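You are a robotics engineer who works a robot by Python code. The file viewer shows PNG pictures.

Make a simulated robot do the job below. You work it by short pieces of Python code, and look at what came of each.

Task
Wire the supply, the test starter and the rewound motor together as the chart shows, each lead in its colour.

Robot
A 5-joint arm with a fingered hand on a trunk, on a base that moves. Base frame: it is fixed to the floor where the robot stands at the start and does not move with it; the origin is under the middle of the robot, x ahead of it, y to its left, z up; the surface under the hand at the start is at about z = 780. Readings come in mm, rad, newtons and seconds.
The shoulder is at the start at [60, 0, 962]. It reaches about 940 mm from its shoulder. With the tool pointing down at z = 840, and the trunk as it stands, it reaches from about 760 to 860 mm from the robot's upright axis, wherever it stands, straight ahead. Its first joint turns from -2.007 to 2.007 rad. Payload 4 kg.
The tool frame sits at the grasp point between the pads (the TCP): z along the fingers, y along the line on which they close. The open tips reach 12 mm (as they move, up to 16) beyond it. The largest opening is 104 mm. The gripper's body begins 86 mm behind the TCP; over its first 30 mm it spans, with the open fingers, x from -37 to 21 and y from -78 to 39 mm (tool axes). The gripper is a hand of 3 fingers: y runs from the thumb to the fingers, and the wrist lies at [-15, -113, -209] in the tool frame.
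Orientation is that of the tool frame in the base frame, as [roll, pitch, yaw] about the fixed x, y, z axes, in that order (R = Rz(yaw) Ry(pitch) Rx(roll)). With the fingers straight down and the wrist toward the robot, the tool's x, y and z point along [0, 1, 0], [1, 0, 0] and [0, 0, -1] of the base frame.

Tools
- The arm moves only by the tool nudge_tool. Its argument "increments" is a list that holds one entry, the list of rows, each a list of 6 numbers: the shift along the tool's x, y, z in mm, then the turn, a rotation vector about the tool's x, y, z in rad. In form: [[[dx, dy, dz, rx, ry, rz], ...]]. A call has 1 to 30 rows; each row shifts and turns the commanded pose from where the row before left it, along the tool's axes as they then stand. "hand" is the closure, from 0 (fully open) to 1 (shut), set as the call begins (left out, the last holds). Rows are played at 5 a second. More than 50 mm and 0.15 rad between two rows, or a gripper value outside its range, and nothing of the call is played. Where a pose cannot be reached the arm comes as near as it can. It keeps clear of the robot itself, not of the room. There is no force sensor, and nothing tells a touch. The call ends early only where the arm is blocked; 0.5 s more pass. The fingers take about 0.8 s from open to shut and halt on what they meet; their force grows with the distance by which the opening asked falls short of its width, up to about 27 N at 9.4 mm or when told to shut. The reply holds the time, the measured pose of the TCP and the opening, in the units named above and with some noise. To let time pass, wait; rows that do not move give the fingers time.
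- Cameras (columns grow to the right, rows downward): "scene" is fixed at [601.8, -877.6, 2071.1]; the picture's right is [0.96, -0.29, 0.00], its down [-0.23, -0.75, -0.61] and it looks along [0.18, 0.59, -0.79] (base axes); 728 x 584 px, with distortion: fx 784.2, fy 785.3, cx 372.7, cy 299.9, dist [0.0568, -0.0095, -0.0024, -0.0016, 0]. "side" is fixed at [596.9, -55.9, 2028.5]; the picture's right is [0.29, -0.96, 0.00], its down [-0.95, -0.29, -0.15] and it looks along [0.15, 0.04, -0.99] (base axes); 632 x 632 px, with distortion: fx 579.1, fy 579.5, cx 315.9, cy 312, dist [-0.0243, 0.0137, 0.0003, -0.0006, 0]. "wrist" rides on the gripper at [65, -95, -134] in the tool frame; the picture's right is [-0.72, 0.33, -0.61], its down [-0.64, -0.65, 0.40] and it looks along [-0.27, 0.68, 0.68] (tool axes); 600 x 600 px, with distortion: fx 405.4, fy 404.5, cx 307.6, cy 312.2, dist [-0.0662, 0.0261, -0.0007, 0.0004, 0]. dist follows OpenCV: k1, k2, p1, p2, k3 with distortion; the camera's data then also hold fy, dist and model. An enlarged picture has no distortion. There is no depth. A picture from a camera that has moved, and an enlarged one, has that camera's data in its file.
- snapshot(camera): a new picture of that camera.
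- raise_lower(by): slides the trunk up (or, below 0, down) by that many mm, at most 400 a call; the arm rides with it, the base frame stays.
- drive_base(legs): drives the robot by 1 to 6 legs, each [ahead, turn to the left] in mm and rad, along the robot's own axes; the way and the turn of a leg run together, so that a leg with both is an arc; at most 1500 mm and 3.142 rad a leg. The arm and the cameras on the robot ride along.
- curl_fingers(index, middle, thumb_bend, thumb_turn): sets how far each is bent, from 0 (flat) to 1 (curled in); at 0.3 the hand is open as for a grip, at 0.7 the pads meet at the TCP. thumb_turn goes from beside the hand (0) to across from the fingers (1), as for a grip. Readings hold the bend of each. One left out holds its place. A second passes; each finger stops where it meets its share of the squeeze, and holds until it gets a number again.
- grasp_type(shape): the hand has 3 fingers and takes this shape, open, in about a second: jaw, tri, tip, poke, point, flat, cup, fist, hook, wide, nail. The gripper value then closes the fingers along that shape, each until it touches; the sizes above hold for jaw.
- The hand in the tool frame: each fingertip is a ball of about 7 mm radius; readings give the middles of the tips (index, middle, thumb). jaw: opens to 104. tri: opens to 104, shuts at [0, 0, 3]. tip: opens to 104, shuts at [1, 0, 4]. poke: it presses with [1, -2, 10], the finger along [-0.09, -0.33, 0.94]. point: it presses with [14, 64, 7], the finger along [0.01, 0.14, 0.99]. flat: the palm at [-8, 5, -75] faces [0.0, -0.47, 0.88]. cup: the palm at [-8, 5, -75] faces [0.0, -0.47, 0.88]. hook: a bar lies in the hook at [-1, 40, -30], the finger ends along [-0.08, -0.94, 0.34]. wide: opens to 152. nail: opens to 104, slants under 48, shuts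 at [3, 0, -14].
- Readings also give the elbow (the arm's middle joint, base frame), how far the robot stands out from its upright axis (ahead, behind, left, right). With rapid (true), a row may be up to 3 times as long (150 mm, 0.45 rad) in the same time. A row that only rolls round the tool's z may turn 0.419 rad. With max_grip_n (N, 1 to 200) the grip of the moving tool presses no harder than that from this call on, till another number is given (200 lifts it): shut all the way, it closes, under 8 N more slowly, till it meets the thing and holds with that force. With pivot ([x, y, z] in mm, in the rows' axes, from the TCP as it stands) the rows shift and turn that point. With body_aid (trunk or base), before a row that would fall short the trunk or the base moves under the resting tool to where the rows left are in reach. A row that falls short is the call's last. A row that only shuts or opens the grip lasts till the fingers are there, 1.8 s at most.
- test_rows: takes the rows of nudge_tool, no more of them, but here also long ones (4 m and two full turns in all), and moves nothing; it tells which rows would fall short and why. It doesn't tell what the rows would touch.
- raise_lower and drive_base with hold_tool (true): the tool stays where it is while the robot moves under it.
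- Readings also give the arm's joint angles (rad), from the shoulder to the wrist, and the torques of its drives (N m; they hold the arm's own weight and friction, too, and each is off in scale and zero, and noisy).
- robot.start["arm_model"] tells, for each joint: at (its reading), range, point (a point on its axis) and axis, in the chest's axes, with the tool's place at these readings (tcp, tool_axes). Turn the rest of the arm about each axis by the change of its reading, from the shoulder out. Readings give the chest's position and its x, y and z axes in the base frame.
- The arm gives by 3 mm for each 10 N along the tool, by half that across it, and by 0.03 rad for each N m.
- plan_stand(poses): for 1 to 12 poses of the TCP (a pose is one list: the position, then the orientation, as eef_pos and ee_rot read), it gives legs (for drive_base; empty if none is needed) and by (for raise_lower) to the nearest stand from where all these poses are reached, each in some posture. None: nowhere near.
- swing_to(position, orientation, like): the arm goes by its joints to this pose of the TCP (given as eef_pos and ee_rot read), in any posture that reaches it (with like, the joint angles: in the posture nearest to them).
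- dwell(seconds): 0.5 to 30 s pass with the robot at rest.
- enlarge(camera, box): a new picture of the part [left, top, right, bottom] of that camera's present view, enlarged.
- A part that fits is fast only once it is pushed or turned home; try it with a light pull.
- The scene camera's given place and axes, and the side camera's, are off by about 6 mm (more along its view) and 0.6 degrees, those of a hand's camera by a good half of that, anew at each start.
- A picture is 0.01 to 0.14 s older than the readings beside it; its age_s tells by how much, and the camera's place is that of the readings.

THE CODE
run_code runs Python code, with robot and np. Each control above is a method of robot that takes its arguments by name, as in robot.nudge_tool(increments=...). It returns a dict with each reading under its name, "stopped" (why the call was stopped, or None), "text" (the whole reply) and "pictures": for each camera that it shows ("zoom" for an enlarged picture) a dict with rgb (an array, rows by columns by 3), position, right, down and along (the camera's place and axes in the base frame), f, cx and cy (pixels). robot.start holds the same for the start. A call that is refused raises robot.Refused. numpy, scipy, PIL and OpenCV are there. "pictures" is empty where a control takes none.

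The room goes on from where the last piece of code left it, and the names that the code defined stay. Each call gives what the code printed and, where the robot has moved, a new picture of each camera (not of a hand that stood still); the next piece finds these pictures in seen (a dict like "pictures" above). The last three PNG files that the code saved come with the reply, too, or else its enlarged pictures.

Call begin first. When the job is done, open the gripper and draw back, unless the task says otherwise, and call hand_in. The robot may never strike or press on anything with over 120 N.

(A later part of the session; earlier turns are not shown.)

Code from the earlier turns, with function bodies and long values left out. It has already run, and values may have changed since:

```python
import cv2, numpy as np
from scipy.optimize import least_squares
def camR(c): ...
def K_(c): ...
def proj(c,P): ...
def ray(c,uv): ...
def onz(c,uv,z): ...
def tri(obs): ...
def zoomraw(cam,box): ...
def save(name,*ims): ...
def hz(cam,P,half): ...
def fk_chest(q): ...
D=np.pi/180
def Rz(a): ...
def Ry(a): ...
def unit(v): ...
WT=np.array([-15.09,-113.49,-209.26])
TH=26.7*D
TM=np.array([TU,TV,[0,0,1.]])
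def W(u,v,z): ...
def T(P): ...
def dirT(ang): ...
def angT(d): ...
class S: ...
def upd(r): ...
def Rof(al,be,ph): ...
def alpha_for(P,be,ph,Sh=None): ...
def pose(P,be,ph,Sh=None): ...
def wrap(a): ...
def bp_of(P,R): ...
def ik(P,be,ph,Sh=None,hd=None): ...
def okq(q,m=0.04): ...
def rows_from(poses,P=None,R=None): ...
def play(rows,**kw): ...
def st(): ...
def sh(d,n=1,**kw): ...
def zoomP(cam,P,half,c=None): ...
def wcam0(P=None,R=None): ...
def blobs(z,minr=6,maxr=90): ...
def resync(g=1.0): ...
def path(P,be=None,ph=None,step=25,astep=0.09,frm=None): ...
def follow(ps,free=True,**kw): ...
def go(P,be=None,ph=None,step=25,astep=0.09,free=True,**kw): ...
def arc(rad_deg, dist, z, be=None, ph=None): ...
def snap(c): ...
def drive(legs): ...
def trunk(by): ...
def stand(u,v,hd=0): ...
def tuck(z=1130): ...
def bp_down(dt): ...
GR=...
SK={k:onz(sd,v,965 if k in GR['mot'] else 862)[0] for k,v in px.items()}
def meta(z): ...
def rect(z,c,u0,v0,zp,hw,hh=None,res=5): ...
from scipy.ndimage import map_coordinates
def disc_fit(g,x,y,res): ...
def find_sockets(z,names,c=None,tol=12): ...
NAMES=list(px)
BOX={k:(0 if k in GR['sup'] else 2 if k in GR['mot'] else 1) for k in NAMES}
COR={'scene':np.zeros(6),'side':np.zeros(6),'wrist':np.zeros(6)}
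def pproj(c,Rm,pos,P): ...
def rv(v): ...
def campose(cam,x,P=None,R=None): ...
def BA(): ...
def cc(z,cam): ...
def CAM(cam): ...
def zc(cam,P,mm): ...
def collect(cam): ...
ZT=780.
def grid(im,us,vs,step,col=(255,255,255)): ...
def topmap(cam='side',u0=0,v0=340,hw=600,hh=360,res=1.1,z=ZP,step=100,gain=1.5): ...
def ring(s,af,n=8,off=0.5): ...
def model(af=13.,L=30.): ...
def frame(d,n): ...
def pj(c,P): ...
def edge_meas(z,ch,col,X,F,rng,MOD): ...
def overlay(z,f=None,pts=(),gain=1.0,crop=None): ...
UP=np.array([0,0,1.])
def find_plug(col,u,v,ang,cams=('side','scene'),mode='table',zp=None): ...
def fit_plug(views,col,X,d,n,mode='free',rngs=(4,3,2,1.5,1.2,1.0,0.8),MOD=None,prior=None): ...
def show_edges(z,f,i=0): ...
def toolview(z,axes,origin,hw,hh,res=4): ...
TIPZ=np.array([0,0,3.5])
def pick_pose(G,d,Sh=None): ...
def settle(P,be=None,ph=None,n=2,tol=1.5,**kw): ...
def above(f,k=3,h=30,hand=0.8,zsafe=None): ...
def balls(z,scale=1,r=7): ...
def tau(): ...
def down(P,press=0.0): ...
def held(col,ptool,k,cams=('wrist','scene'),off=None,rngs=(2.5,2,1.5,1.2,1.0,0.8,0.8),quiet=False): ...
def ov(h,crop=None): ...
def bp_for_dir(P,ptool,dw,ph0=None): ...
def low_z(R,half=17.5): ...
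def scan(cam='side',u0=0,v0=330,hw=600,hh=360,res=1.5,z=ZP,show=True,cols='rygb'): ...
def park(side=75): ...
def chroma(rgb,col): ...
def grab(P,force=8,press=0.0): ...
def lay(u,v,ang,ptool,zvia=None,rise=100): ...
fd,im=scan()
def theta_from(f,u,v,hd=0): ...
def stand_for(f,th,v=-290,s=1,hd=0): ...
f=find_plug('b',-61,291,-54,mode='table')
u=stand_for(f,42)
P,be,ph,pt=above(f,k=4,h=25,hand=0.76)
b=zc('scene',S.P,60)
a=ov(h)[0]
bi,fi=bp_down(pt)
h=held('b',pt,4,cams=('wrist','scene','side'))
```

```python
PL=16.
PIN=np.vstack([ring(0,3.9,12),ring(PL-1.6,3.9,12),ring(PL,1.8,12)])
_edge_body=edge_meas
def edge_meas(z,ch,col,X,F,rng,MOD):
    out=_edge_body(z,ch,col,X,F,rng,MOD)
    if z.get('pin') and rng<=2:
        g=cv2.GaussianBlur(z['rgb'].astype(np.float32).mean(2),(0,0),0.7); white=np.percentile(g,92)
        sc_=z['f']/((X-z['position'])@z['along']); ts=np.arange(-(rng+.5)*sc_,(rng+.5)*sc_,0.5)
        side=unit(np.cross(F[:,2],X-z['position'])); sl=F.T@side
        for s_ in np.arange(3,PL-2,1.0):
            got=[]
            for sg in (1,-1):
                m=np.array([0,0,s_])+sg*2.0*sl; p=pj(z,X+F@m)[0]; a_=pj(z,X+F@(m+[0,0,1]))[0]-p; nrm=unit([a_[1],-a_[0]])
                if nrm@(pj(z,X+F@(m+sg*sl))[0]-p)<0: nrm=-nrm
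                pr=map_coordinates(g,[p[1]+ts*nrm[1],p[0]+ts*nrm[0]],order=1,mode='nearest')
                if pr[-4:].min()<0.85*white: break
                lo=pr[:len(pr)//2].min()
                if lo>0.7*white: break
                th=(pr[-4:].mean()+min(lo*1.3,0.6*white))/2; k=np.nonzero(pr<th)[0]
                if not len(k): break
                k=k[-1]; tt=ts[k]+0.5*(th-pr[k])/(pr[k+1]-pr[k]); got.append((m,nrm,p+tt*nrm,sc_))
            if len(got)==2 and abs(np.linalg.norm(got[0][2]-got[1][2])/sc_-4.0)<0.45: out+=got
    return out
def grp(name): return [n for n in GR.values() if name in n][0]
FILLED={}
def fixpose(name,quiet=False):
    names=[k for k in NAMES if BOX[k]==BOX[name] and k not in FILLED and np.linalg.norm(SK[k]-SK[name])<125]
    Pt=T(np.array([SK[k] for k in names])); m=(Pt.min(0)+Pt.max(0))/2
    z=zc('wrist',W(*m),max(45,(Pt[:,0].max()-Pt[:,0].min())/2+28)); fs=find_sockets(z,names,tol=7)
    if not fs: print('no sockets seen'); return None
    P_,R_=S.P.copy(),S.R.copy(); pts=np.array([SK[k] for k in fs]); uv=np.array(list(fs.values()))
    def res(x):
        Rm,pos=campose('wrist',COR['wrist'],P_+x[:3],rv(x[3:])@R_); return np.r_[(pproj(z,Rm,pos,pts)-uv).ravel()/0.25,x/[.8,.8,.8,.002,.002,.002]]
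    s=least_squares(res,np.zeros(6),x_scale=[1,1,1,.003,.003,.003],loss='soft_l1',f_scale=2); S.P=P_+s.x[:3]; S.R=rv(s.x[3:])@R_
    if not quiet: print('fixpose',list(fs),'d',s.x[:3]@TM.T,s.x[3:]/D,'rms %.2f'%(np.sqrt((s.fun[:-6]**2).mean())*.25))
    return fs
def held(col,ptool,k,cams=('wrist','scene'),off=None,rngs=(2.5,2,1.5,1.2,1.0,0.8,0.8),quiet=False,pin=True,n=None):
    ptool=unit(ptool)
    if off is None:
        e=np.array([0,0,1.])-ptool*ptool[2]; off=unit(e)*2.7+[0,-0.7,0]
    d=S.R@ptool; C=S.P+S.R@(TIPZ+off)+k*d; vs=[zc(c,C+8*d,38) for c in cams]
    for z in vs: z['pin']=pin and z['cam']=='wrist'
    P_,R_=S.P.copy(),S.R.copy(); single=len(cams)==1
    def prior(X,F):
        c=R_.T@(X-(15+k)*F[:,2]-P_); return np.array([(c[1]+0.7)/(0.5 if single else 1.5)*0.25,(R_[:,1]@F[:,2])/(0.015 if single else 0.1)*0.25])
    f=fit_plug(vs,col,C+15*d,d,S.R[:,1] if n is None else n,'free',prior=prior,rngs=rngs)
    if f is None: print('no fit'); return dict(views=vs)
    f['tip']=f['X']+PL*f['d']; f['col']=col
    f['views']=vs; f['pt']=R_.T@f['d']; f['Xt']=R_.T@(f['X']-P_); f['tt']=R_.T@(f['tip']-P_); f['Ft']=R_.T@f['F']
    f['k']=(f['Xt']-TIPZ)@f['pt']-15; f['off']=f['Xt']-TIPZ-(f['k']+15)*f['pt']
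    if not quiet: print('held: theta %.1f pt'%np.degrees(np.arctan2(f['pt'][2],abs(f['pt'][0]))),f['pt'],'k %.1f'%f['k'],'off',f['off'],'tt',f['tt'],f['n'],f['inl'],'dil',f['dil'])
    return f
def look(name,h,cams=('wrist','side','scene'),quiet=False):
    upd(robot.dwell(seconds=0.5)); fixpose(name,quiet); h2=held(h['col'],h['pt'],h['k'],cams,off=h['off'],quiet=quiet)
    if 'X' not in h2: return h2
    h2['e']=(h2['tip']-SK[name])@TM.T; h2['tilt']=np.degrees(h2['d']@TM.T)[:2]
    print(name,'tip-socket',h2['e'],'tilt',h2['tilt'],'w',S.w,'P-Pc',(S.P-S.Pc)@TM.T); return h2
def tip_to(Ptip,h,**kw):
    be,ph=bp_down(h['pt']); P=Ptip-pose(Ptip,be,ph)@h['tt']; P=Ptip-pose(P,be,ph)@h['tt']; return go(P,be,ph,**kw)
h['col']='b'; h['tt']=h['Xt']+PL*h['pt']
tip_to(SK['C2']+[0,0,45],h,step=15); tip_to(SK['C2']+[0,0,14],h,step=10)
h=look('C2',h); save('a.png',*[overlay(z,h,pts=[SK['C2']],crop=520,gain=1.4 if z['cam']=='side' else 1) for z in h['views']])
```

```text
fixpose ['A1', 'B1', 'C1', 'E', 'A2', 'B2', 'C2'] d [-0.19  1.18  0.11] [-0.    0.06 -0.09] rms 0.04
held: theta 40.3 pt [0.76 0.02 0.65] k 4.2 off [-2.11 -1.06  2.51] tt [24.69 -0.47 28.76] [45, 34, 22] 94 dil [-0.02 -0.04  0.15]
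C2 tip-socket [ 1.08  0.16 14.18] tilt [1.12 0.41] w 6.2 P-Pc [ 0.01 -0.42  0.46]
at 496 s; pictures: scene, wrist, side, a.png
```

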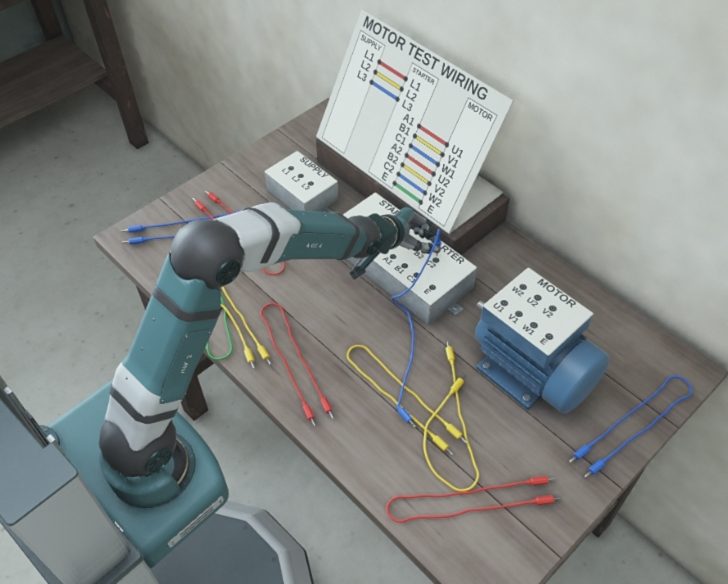

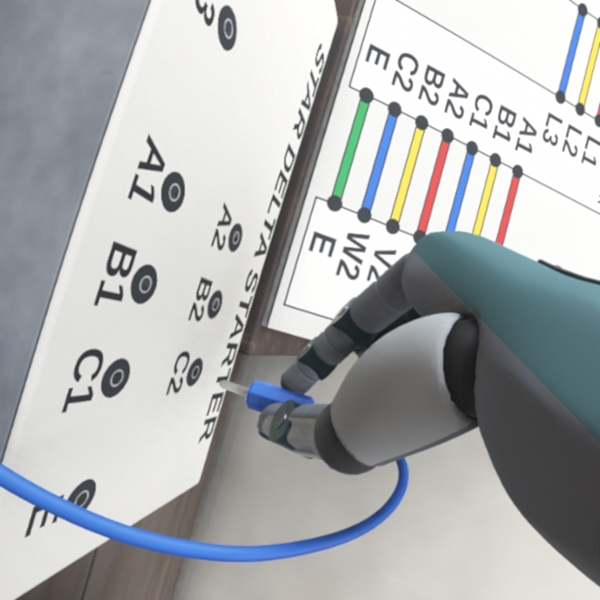

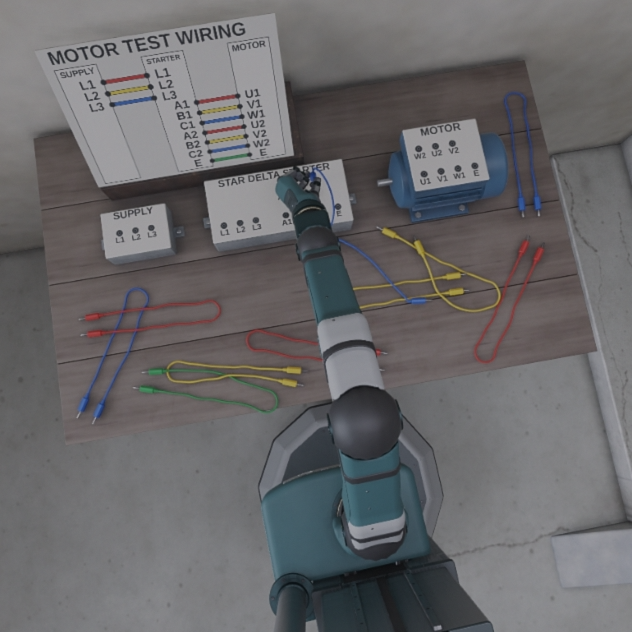

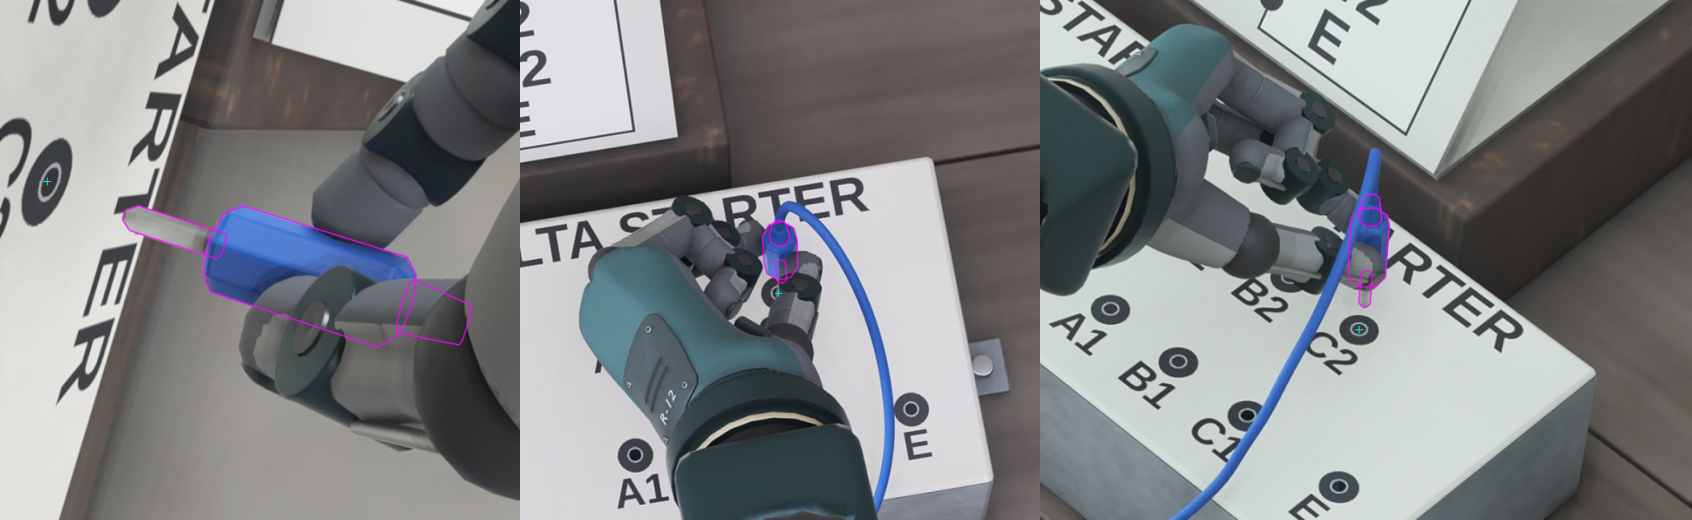

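```python
def quick(name,h):
    upd(robot.dwell(seconds=0.5)); fs=fixpose(name,True); e=(S.P+S.R@h['tt']-SK[name])@TM.T; return e
def center(name,h,hz=2.5,tol=0.45,n=12):
    tip_to(SK[name]+[0,0,hz+1],h,step=6,free=False); base=S.Pc.copy(); es=[]
    for i in range(n):
        e=quick(name,h); es.append(e-(S.Pc-base)@TM.T); print('  e',e)
        if np.hypot(*e[:2])<tol+0.03*i and 0.3<e[2]<hz+3: return e
        m=np.mean(es,0); tgt=base-(m-[0,0,hz])@TM
        if np.linalg.norm(tgt-S.Pc)<1.6: go(tgt+[0,0,2.5],free=False)
        go(tgt,free=False)
    return e
e=center('C2',h); t0=tau().copy()
def Fz(): return (tau()[1]-t0[1])/np.hypot(*(S.P-S.S)[:2])*1000
trunk(-(e[2]+3)); h=look('C2',h); print('Fz',Fz(),tau()-t0)
save('a.png',*[overlay(z,h,pts=[SK['C2']],crop=520,gain=1.4 if z['cam']=='side' else 1) for z in h['views']])
```

```text
e [ 0.11 -0.04  4.68]
fixpose ['A1', 'B1', 'C1', 'E', 'A2', 'B2', 'C2'] d [-0.73 -0.35  1.32] [ 0.07 -0.02 -0.02] rms 0.03
held: theta 39.0 pt [0.78 0.03 0.63] k 4.2 off [-2.45 -1.18  3.08] tt [24.92  0.02 28.76] [53, 28, 29] 97 dil [-0.08 -0.07  0.14]
C2 tip-socket [-0.16 -0.35 -3.22] tilt [-1.61 -0.28] w 4.8 P-Pc [ 0.3  -0.57  1.14]
Fz 0.08859982237679073 [-0.12  0.06  0.3   0.07]
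at 498 s; pictures: scene, wrist, side, a.png
```

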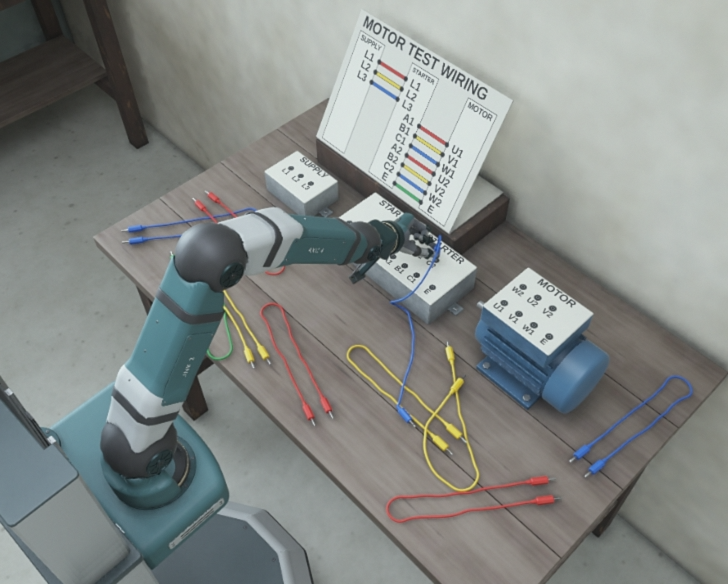

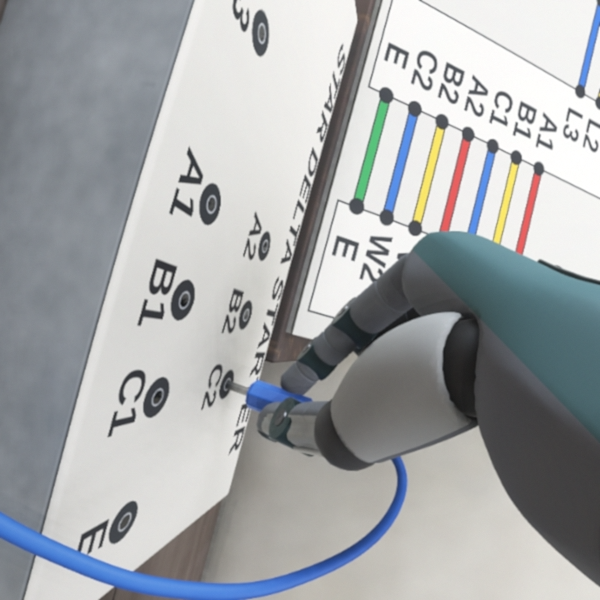

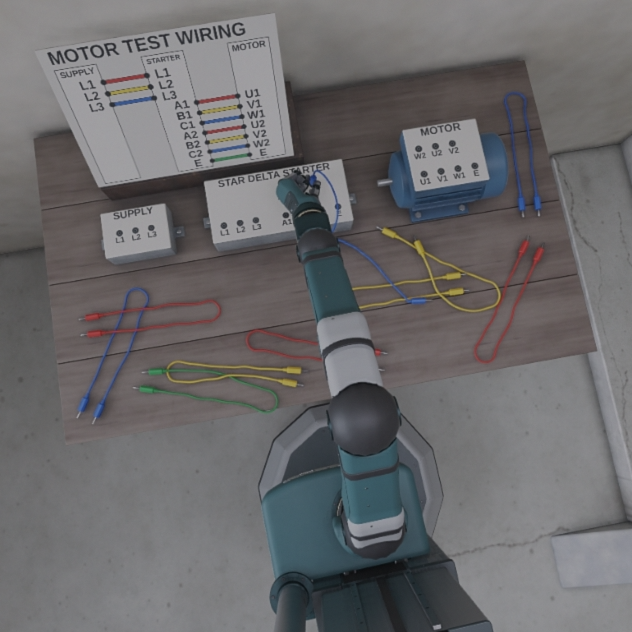

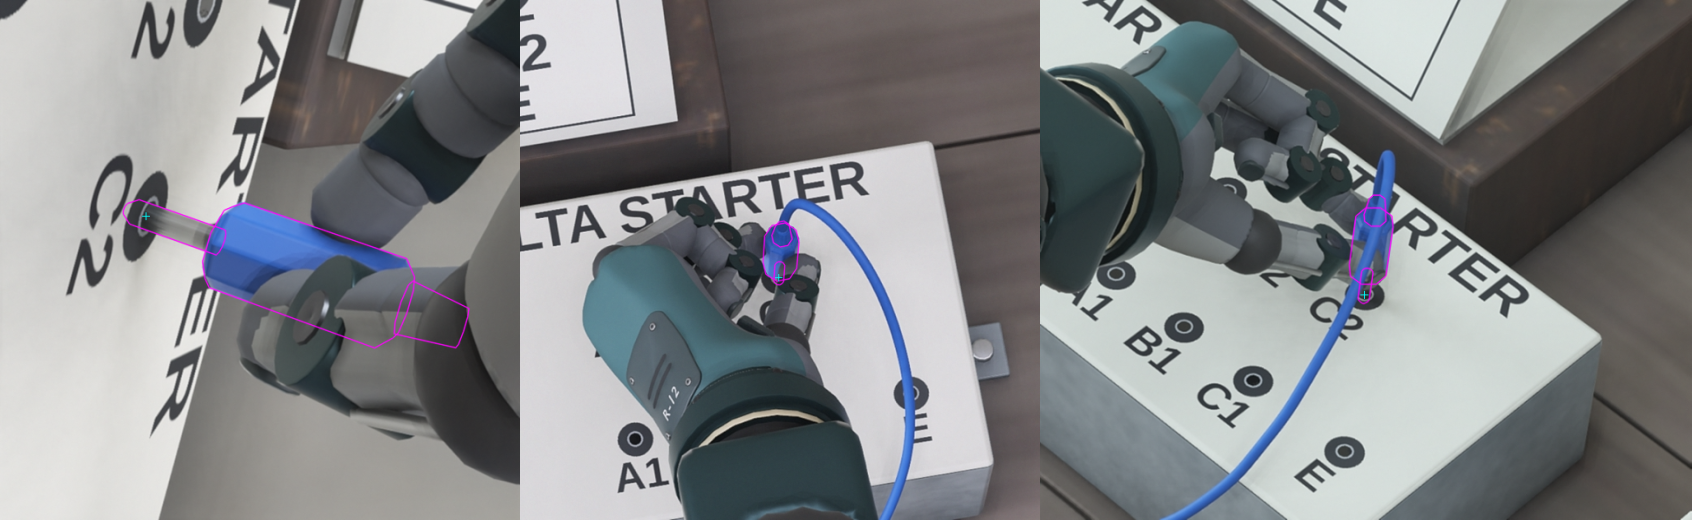

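```python
def tauavg(n=3):
    L=[]
    for i in range(n): upd(robot.dwell(seconds=0.5)); L.append(tau().copy())
    return np.mean(L,0)
def force(t0):
    dt=tauavg()-t0; al,be,ph=bp_of(S.P,S.R); rad=np.array([np.cos(al),np.sin(al),0]); lat=np.cross(UP,rad)
    Wp=S.P+S.R@WT; El=np.array(S.r['elbow']); A=[np.cross(-UP,S.P-S.S)]+[np.cross(lat,S.P-o) for o in (S.S,El,Wp)]
    wt=np.array([1/.12,1/.12,1/.12,1/.025]); F=np.linalg.lstsq(np.array(A)/1000*wt[:,None],-dt*wt,rcond=None)[0]; return F@TM.T
t0=tauavg()
for i in range(4):
    trunk(-3); F=force(t0); h=look('C2',h,quiet=True); print('   F',F,'k %.1f'%h['k'],h['off'],h['pt'],S.r['fingertips'][0],S.r['fingertips'][2])
    if F[2]>9: break
save('a.png',*[overlay(z,h,pts=[SK['C2']],crop=520,gain=1.4 if z['cam']=='side' else 1) for z in h['views']])
```

```text
C2 tip-socket [-0.25 -0.85 -5.05] tilt [-2.85 -1.82] w 4.7 P-Pc [ 0.18 -0.75  1.36]
   F [-0.05 -0.08  1.63] k 3.1 [-2.9  -1.32  3.92] [0.8  0.03 0.6 ] [0.9, 9.7, 4.3] [1.5, -11.5, 3.3]
C2 tip-socket [-0.37 -0.14 -5.2 ] tilt [-7.5  -4.64] w 5.5 P-Pc [-0.41 -1.57  0.81]
   F [-1.71 -1.91  0.68] k -1.0 [-4.64 -1.35  7.62] [0.85 0.06 0.53] [1.6, 5.1, 2.6] [2.0, -7.1, 0.9]
C2 tip-socket [-0.89 -2.1  -4.92] tilt [-9.2  -8.07] w 5.3 P-Pc [-0.37 -1.88  1.36]
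   F [-2.48 -2.34  1.4 ] k -4.0 [-4.05 -1.42  7.71] [0.88 0.04 0.47] [1.6, 5.1, 2.6] [0.9, -6.4, 0.9]
C2 tip-socket [-0.86 -1.85 -5.01] tilt [-9.8  -7.71] w 5.3 P-Pc [-0.34 -2.18  2.76]
   F [-2.73 -2.34  2.86] k -5.6 [-4.08 -1.32  7.86] [0.88 0.05 0.47] [1.6, 5.1, 2.6] [0.9, -6.4, 0.9]
at 511 s; pictures: scene, wrist, side, a.png
```

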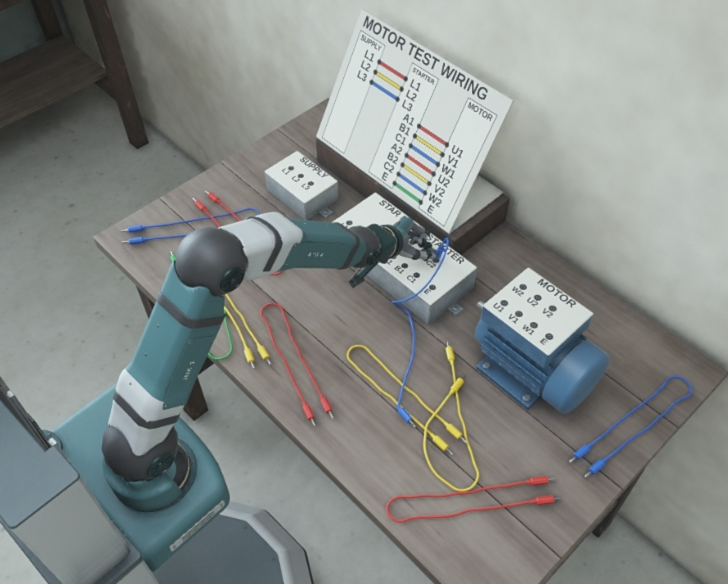

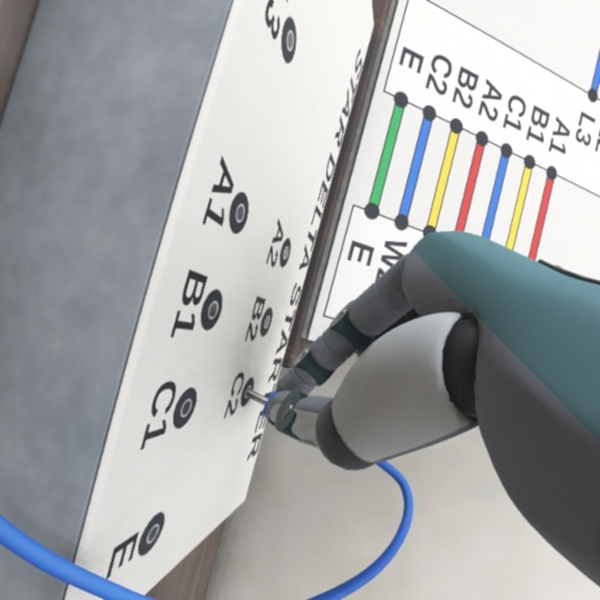

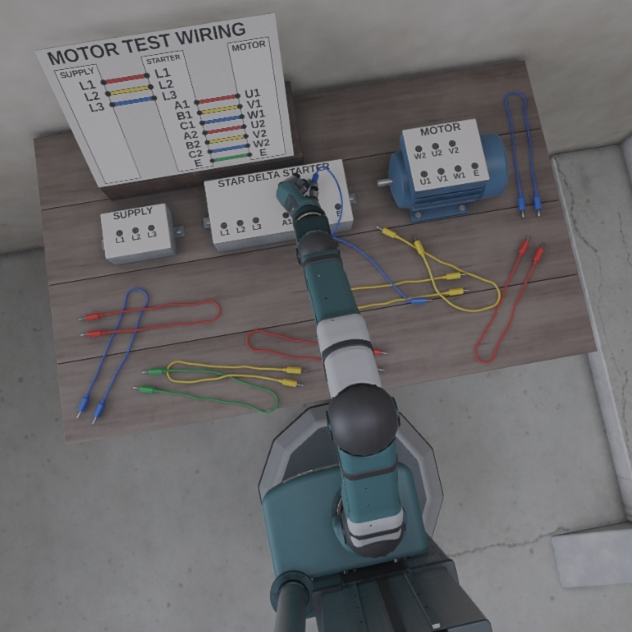

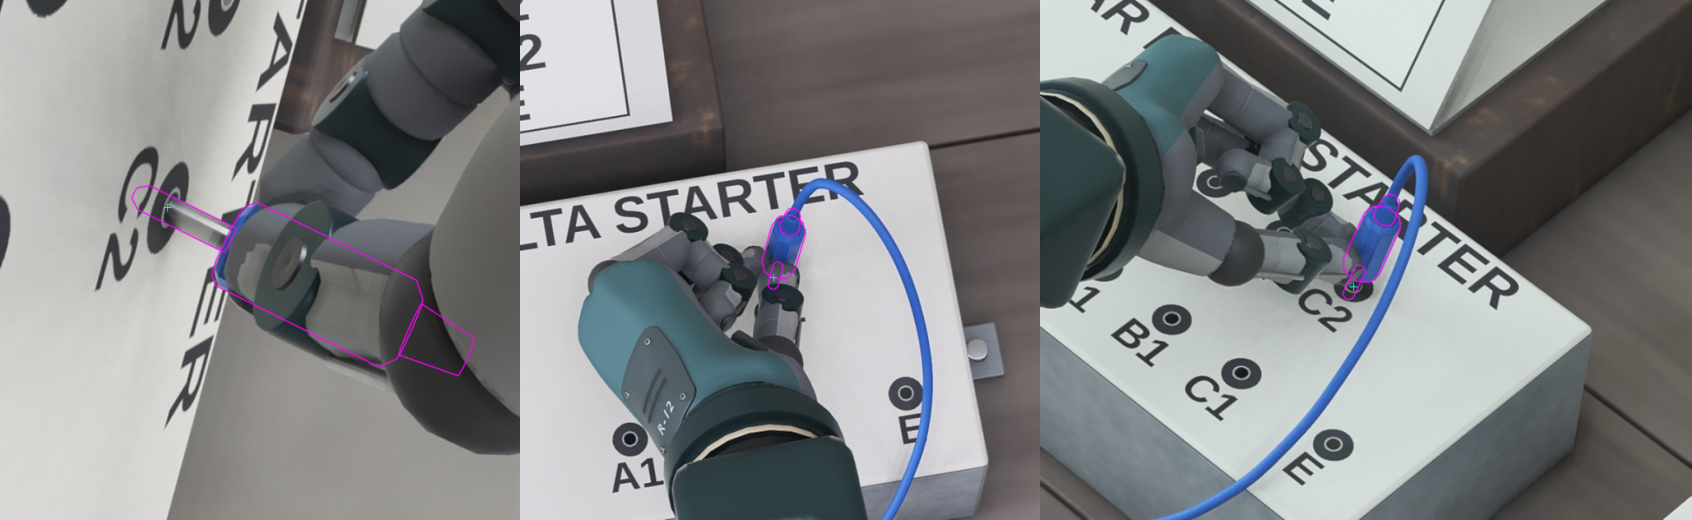

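```python
play([[0]*6]*3,hand=0.76); print(S.w,S.r['fingertips'])
def standing(name,col,d=None,depth=5,cams=('wrist','side','scene'),quiet=False,fix=True):
    if fix and 'wrist' in cams: upd(robot.dwell(seconds=0.5)); fixpose(name,True)
    d=-UP if d is None else d; X=SK[name]-(PL-depth)*d; vs=[zc(c,X-8*d,38) for c in cams]
    for z in vs: z['pin']=z['cam']=='wrist'
    def prior(X,F):
        t=(SK[name][2]-X[2])/F[2,2]; return (X+t*F[:,2]-SK[name])[:2]/0.6*0.25
    f=fit_plug(vs,col,X,d,S.R[:,1],'free',prior=prior,rngs=(4,3,2,1.5,1.2,1.0,0.8))
    if f is None: print('no fit'); return dict(views=vs)
    f['views']=vs; f['col']=col; f['tip']=f['X']+PL*f['d']; f['depth']=SK[name][2]-f['tip'][2]; f['tilt']=np.degrees(f['d']@TM.T)[:2]
    f['pt']=S.R.T@f['d']; f['Xt']=S.R.T@(f['X']-S.P); f['k']=(f['Xt']-TIPZ)@f['pt']-15; f['off']=f['Xt']-TIPZ-(f['k']+15)*f['pt']; f['tt']=f['Xt']+PL*f['pt']
    if not quiet: print(name,'depth %.1f'%f['depth'],'tilt',f['tilt'],'k %.1f'%f['k'],'off',f['off'],f['n'],f['inl'],'w',S.w)
    return f
def show(h,name=None,fn='a.png',crop=480): save(fn,*[overlay(z,h if 'X' in h else None,pts=[SK[name]] if name else [],crop=crop,gain=1.4 if z['cam']=='side' else 1) for z in h['views']])
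g=standing('C2','b',d=unit(h['d']-UP)); show(g,'C2')
```

```text
24.9 [[0.3, 19.4, 4.4], [-9.3, -4.0, -47.9], [-0.3, -21.2, 2.3]]
C2 depth 4.5 tilt [-3.34  1.9 ] k -6.3 off [-2.53 -1.6   3.28] [56, 39, 47] 139 w 24.9
at 513 s; pictures: scene, wrist, side, a.png
```

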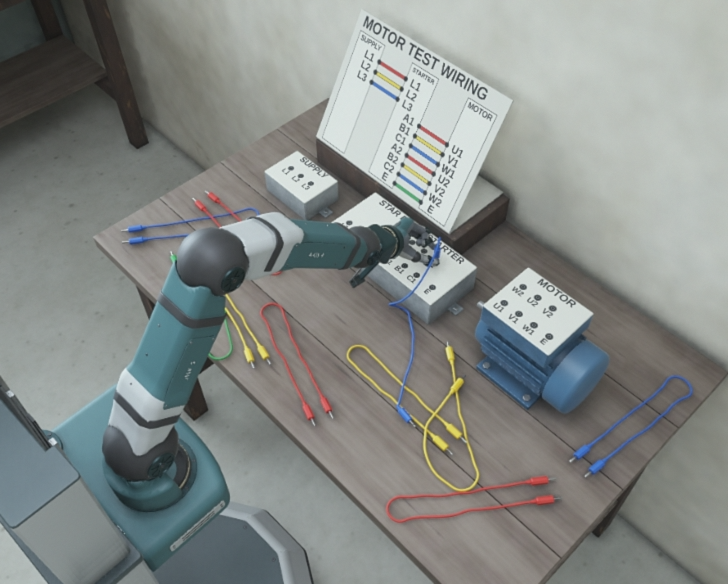

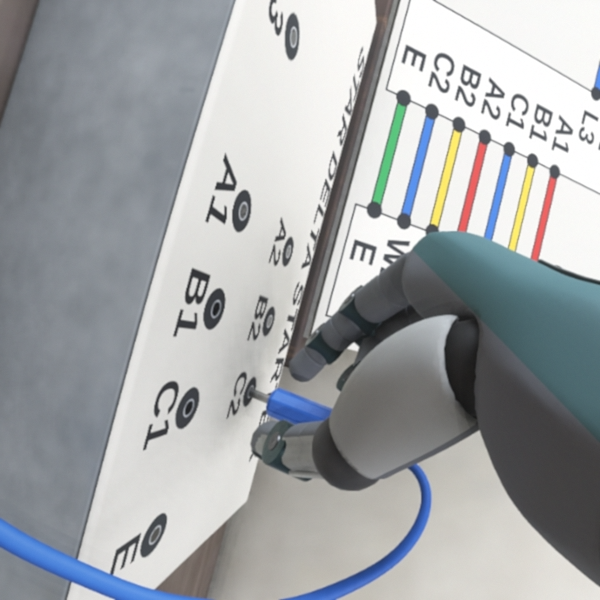

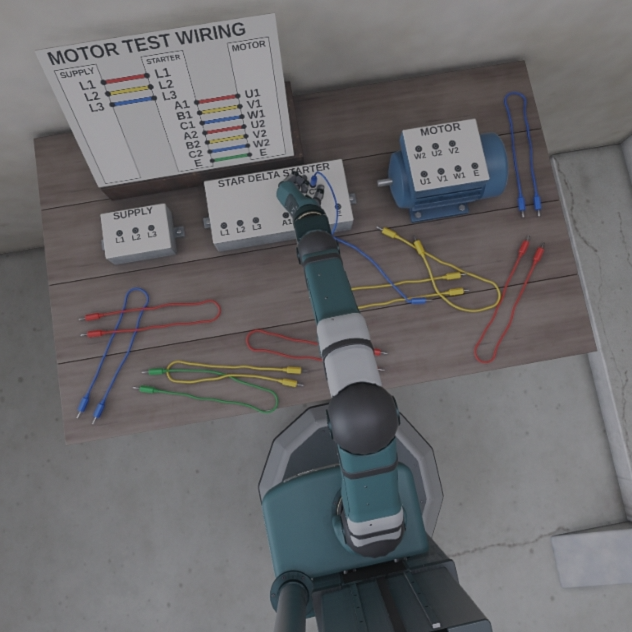

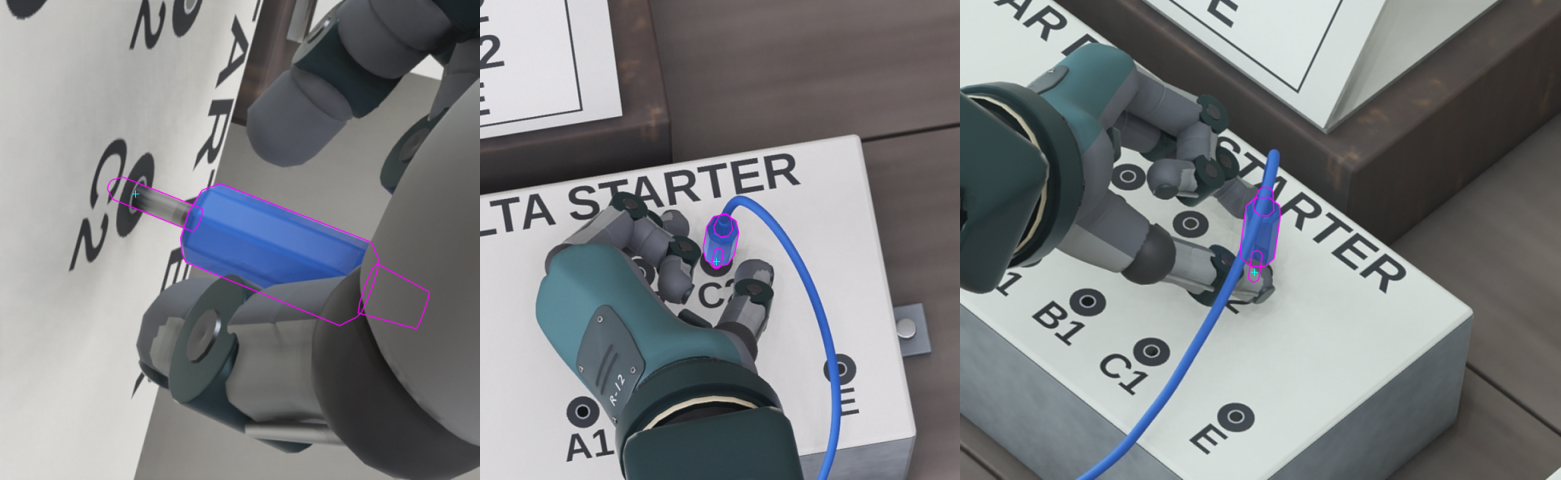

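```python
PC=np.array([0.4,-1.2,3.5])
def regrip_pos(name,depth,k,inward=0.0,d=None):
    d=-UP if d is None else d
    G=SK[name]-(PL-depth+15+k)*d; R=pose(S.Pc,S.be,S.ph); hdir=unit(R[:,2]*[1,1,0]); return G+inward*hdir-R@PC
def vgo(name,P,tol=0.6,n=8):
    go(P,free=False,step=6); base=S.Pc.copy(); es=[]
    for i in range(n):
        upd(robot.dwell(seconds=0.5)); fixpose(name,True); e=(S.P-P); es.append(e-(S.Pc-base))
        if np.hypot(*e[:2])<tol+0.04*i and abs(e[2])<2: break
        tgt=base-np.mean(es,0)
        if np.linalg.norm(tgt-S.Pc)<1.6: go(tgt+[0,0,2.5],free=False)
        go(tgt,free=False)
    print('vgo',i,e@TM.T); return e
trunk(12); vgo('C2',regrip_pos('C2',4.7,6,0.3))
play([[0]*6]*4,hand=1.0,max_grip_n=16); print(S.w,S.r['fingertips'])
g=standing('C2','b',depth=4.7); t0=tauavg()
for i in range(4):
    trunk(-1.5); F=force(t0); g=standing('C2','b',d=g['d'],depth=g['depth']+0.7); print('   F',F,S.r['fingertips'][0],S.r['fingertips'][2])
    if np.hypot(*g['tilt'])>7: break
show(g,'C2')
```

```text
vgo 2 [-0.06 -0.26 -0.19]
7.6 [[3.9, 9.9, 3.7], [-8.2, -3.7, -55.2], [1.1, -11.2, 3.2]]
C2 depth 4.3 tilt [ 3.62 -0.52] k 6.7 off [ 1.05 -0.05 -1.16] [67, 19, 23] 102 w 6.5
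C2 depth 5.1 tilt [2.82 1.55] k 7.2 off [ 1.62 -0.34 -1.73] [64, 24, 18] 103 w 6.6
   F [ 0.9  -0.34  1.24] [3.9, 9.9, 3.7] [1.9, -11.0, 2.8]
C2 depth 7.2 tilt [2.72 1.69] k 7.5 off [ 1.82 -0.51 -1.94] [59, 24, 17] 98 w 6.6
   F [ 2.1  -1.27  1.02] [3.9, 9.9, 3.7] [3.7, -9.8, 2.2]
C2 depth 8.9 tilt [-0.65  1.76] k 6.2 off [ 1.15 -1.56 -1.22] [50, 24, 13] 85 w 7.6
   F [ 2.42 -0.79  1.54] [2.6, 10.6, 3.5] [4.2, -12.9, 2.8]
C2 depth 9.3 tilt [-1.55  1.3 ] k 4.5 off [ 0.33 -2.2  -0.21] [45, 28, 26] 88 w 6.5
   F [ 1.99 -0.05  2.09] [2.8, 8.3, 4.3] [-0.5, -12.3, 2.4]
at 532 s; pictures: scene, wrist, side, a.png
```

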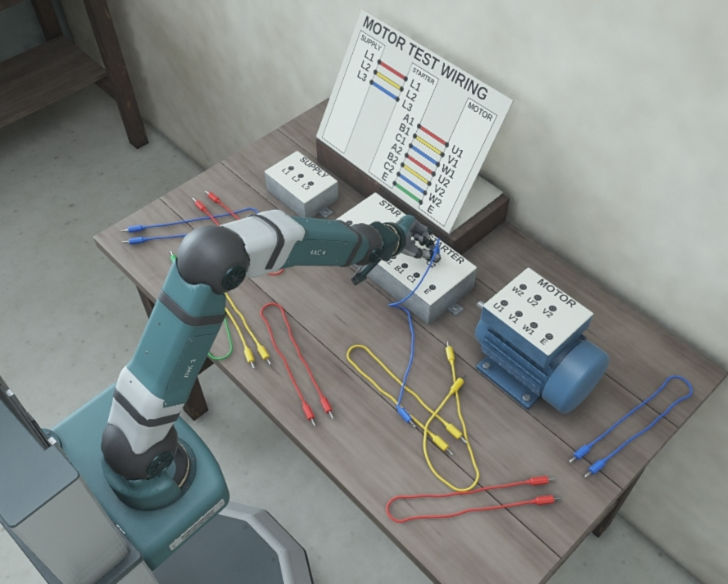

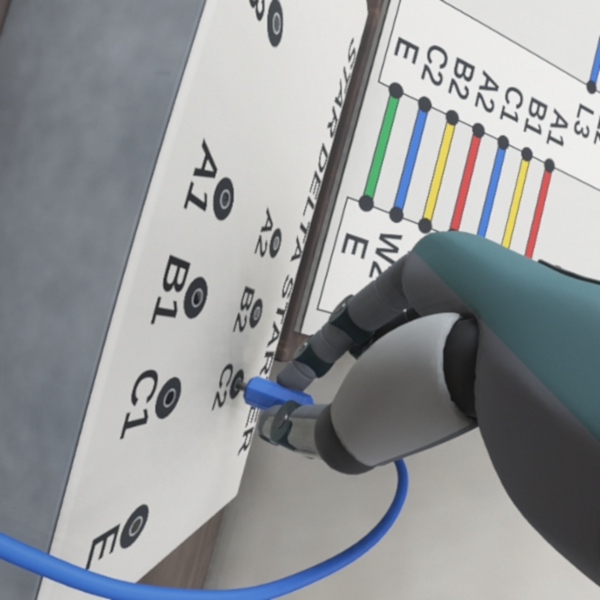

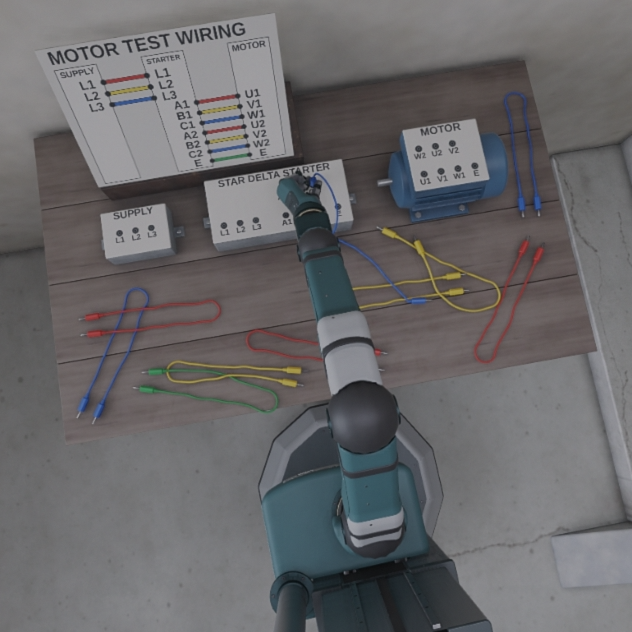

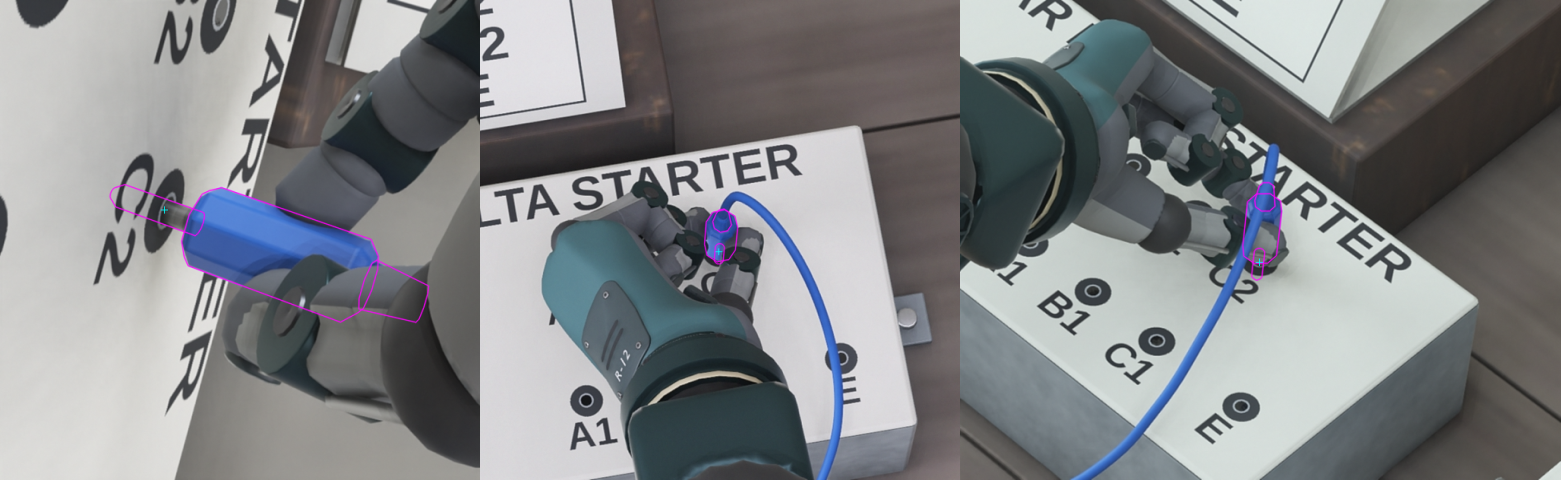

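```python
for i in range(7):
    trunk(-1.5); F=force(t0); g=standing('C2','b',d=g['d'],depth=g['depth']+0.7); print('   F',F,S.r['fingertips'][0],S.r['fingertips'][2],(S.P-S.Pc)@TM.T)
    if np.hypot(*g['tilt'])>7 or g['depth']>15.7 or F[2]>15: break
show(g,'C2')
```

```text
C2 depth 9.8 tilt [-1.55 -0.06] k 5.0 off [ 0.28 -1.4  -0.26] [46, 26, 15] 80 w 6.2
   F [ 2.21 -3.46  0.59] [1.5, 10.4, 3.7] [2.1, -12.3, 4.0] [ 0.93 -1.64  1.55]
C2 depth 9.8 tilt [-1.38  0.15] k 4.4 off [ 0.17 -1.28 -0.13] [47, 25, 15] 82 w 6.5
   F [ 1.62 -3.91  1.6 ] [1.5, 10.4, 3.7] [1.1, -12.4, 2.9] [ 0.8  -1.76  2.45]
C2 depth 10.0 tilt [-1.47 -0.96] k 3.6 off [-0.02 -1.45  0.09] [48, 29, 22] 92 w 6.5
   F [ 0.74 -2.99  2.34] [1.1, 8.6, 4.0] [-0.5, -11.5, 2.8] [ 0.55 -1.08  2.91]
C2 depth 10.4 tilt [-0.69 -0.52] k 3.4 off [-0.02 -1.4   0.06] [47, 29, 21] 84 w 6.6
   F [ 1.11 -3.08  4.21] [1.1, 8.6, 4.0] [-0.5, -11.5, 2.8] [ 0.17 -1.34  3.87]
C2 depth 11.2 tilt [-0.75 -0.42] k 3.3 off [-0.   -1.43  0.05] [47, 30, 21] 89 w 6.6
   F [ 1.61 -3.28  5.11] [1.1, 8.6, 4.0] [-0.5, -11.5, 2.8] [ 0.13 -1.28  4.41]
C2 depth 11.3 tilt [-1.2  -0.98] k 3.1 off [ 0.01 -1.42  0.03] [47, 29, 21] 88 w 6.6
   F [ 0.84 -3.5   6.61] [1.1, 8.6, 4.0] [-0.5, -11.5, 2.8] [ 0.36 -1.01  5.67]
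C2 depth 13.7 tilt [-0.55 -0.48] k 3.3 off [-0.05 -1.34  0.1 ] [48, 27, 20] 87 w 6.7
   F [ 1.2  -3.39  5.19] [0.8, 10.0, 4.1] [-0.5, -11.5, 2.8] [ 0.02 -1.29  4.91]
at 551 s; pictures: scene, wrist, side, a.png
```

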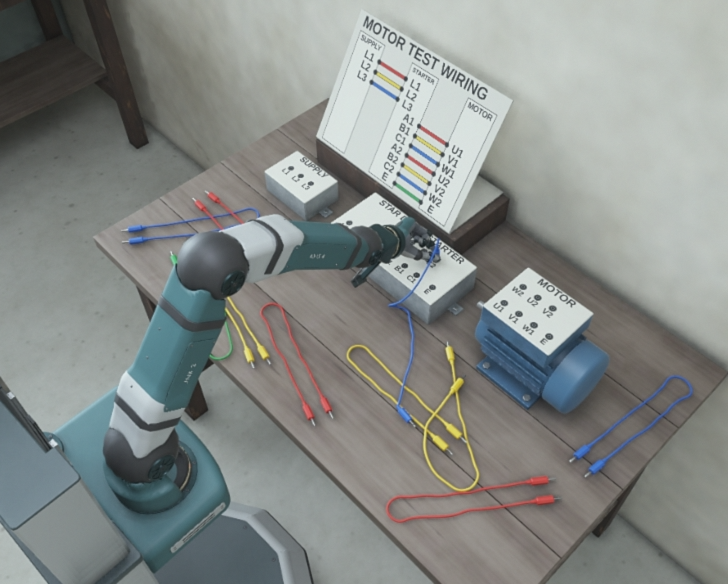

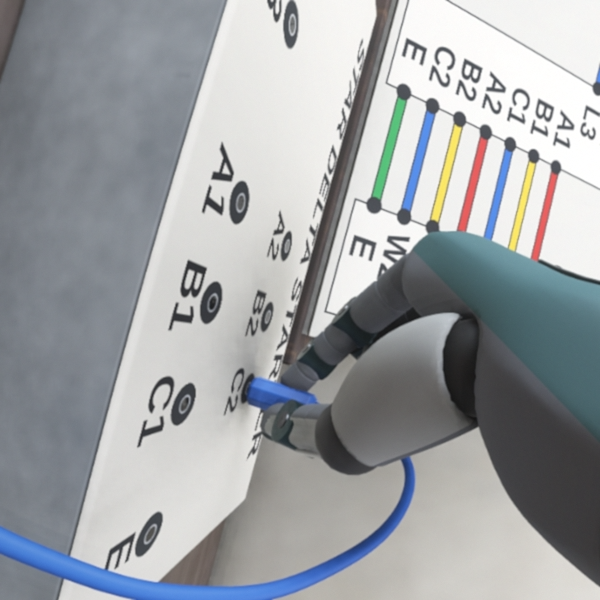

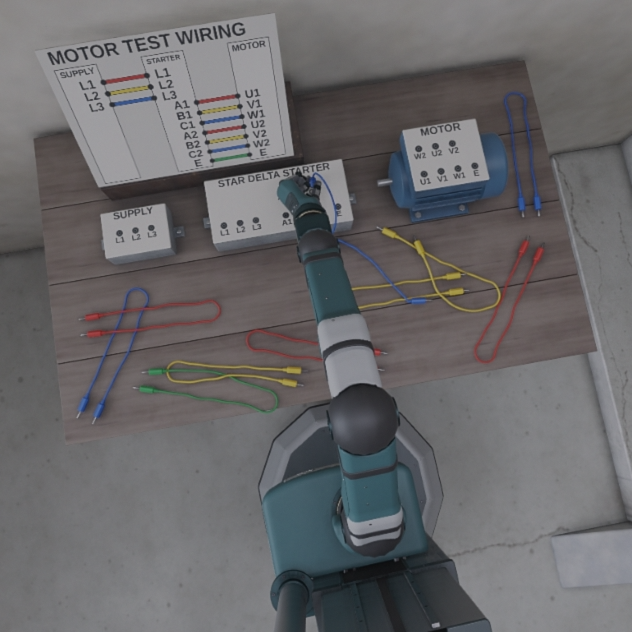

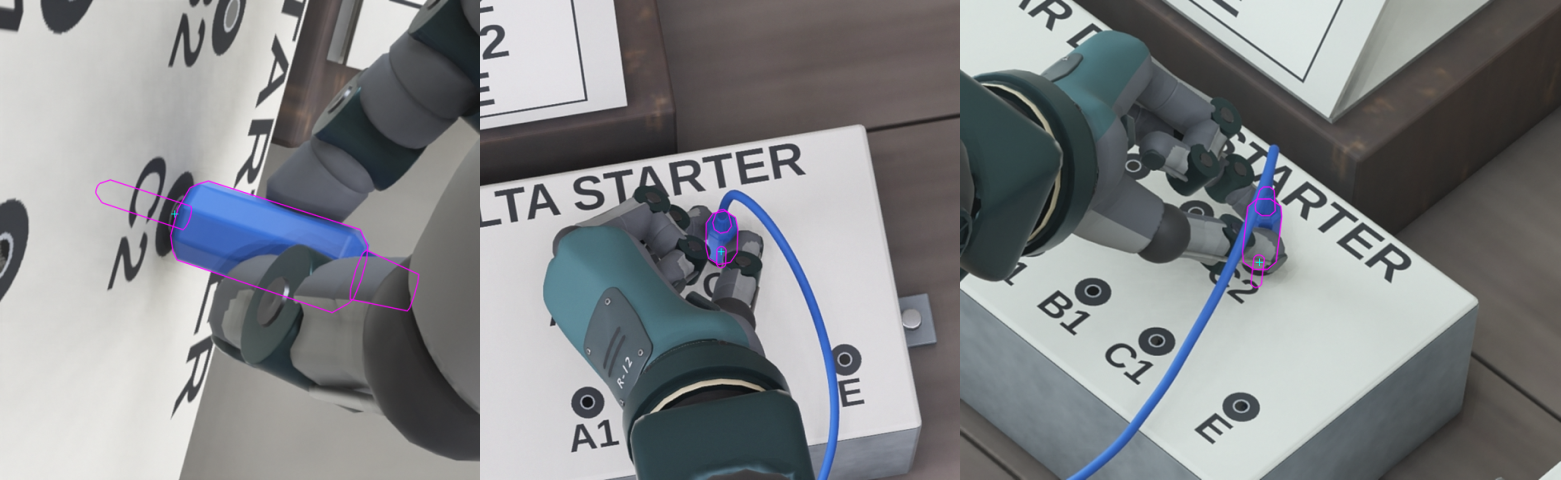

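```python
for i in range(5):
    trunk(-1.5); F=force(t0); g=standing('C2','b',d=g['d'],depth=g['depth']+0.7); print('   F',F,S.r['fingertips'][0],S.r['fingertips'][2],(S.P-S.Pc)@TM.T)
    if np.hypot(*g['tilt'])>7 or F[2]>12 or (g['depth']>15.5 and F[2]>8): break
show(g,'C2')
```

```text
C2 depth 15.6 tilt [-0.47 -0.26] k 3.3 off [ 0.2  -1.48 -0.19] [47, 29, 18] 86 w 7.4
   F [ 1.22 -3.28  5.57] [1.2, 9.2, 4.1] [1.0, -12.1, 2.8] [ 0.18 -1.17  4.6 ]
C2 depth 15.7 tilt [-0.23 -0.44] k 2.9 off [ 0.04 -1.43 -0.02] [48, 29, 18] 88 w 7.2
   F [ 0.99 -2.52  6.96] [1.2, 9.2, 4.1] [-0.3, -11.6, 2.2] [-0.05 -1.13  5.61]
C2 depth 15.7 tilt [-0.34 -0.92] k 2.7 off [ 0.03 -1.43 -0.02] [47, 29, 20] 89 w 7.2
   F [ 0.07 -3.58  8.66] [1.2, 9.2, 4.1] [-0.3, -11.6, 2.2] [ 0.01 -0.9   6.86]
at 559 s; pictures: scene, wrist, side, a.png
```

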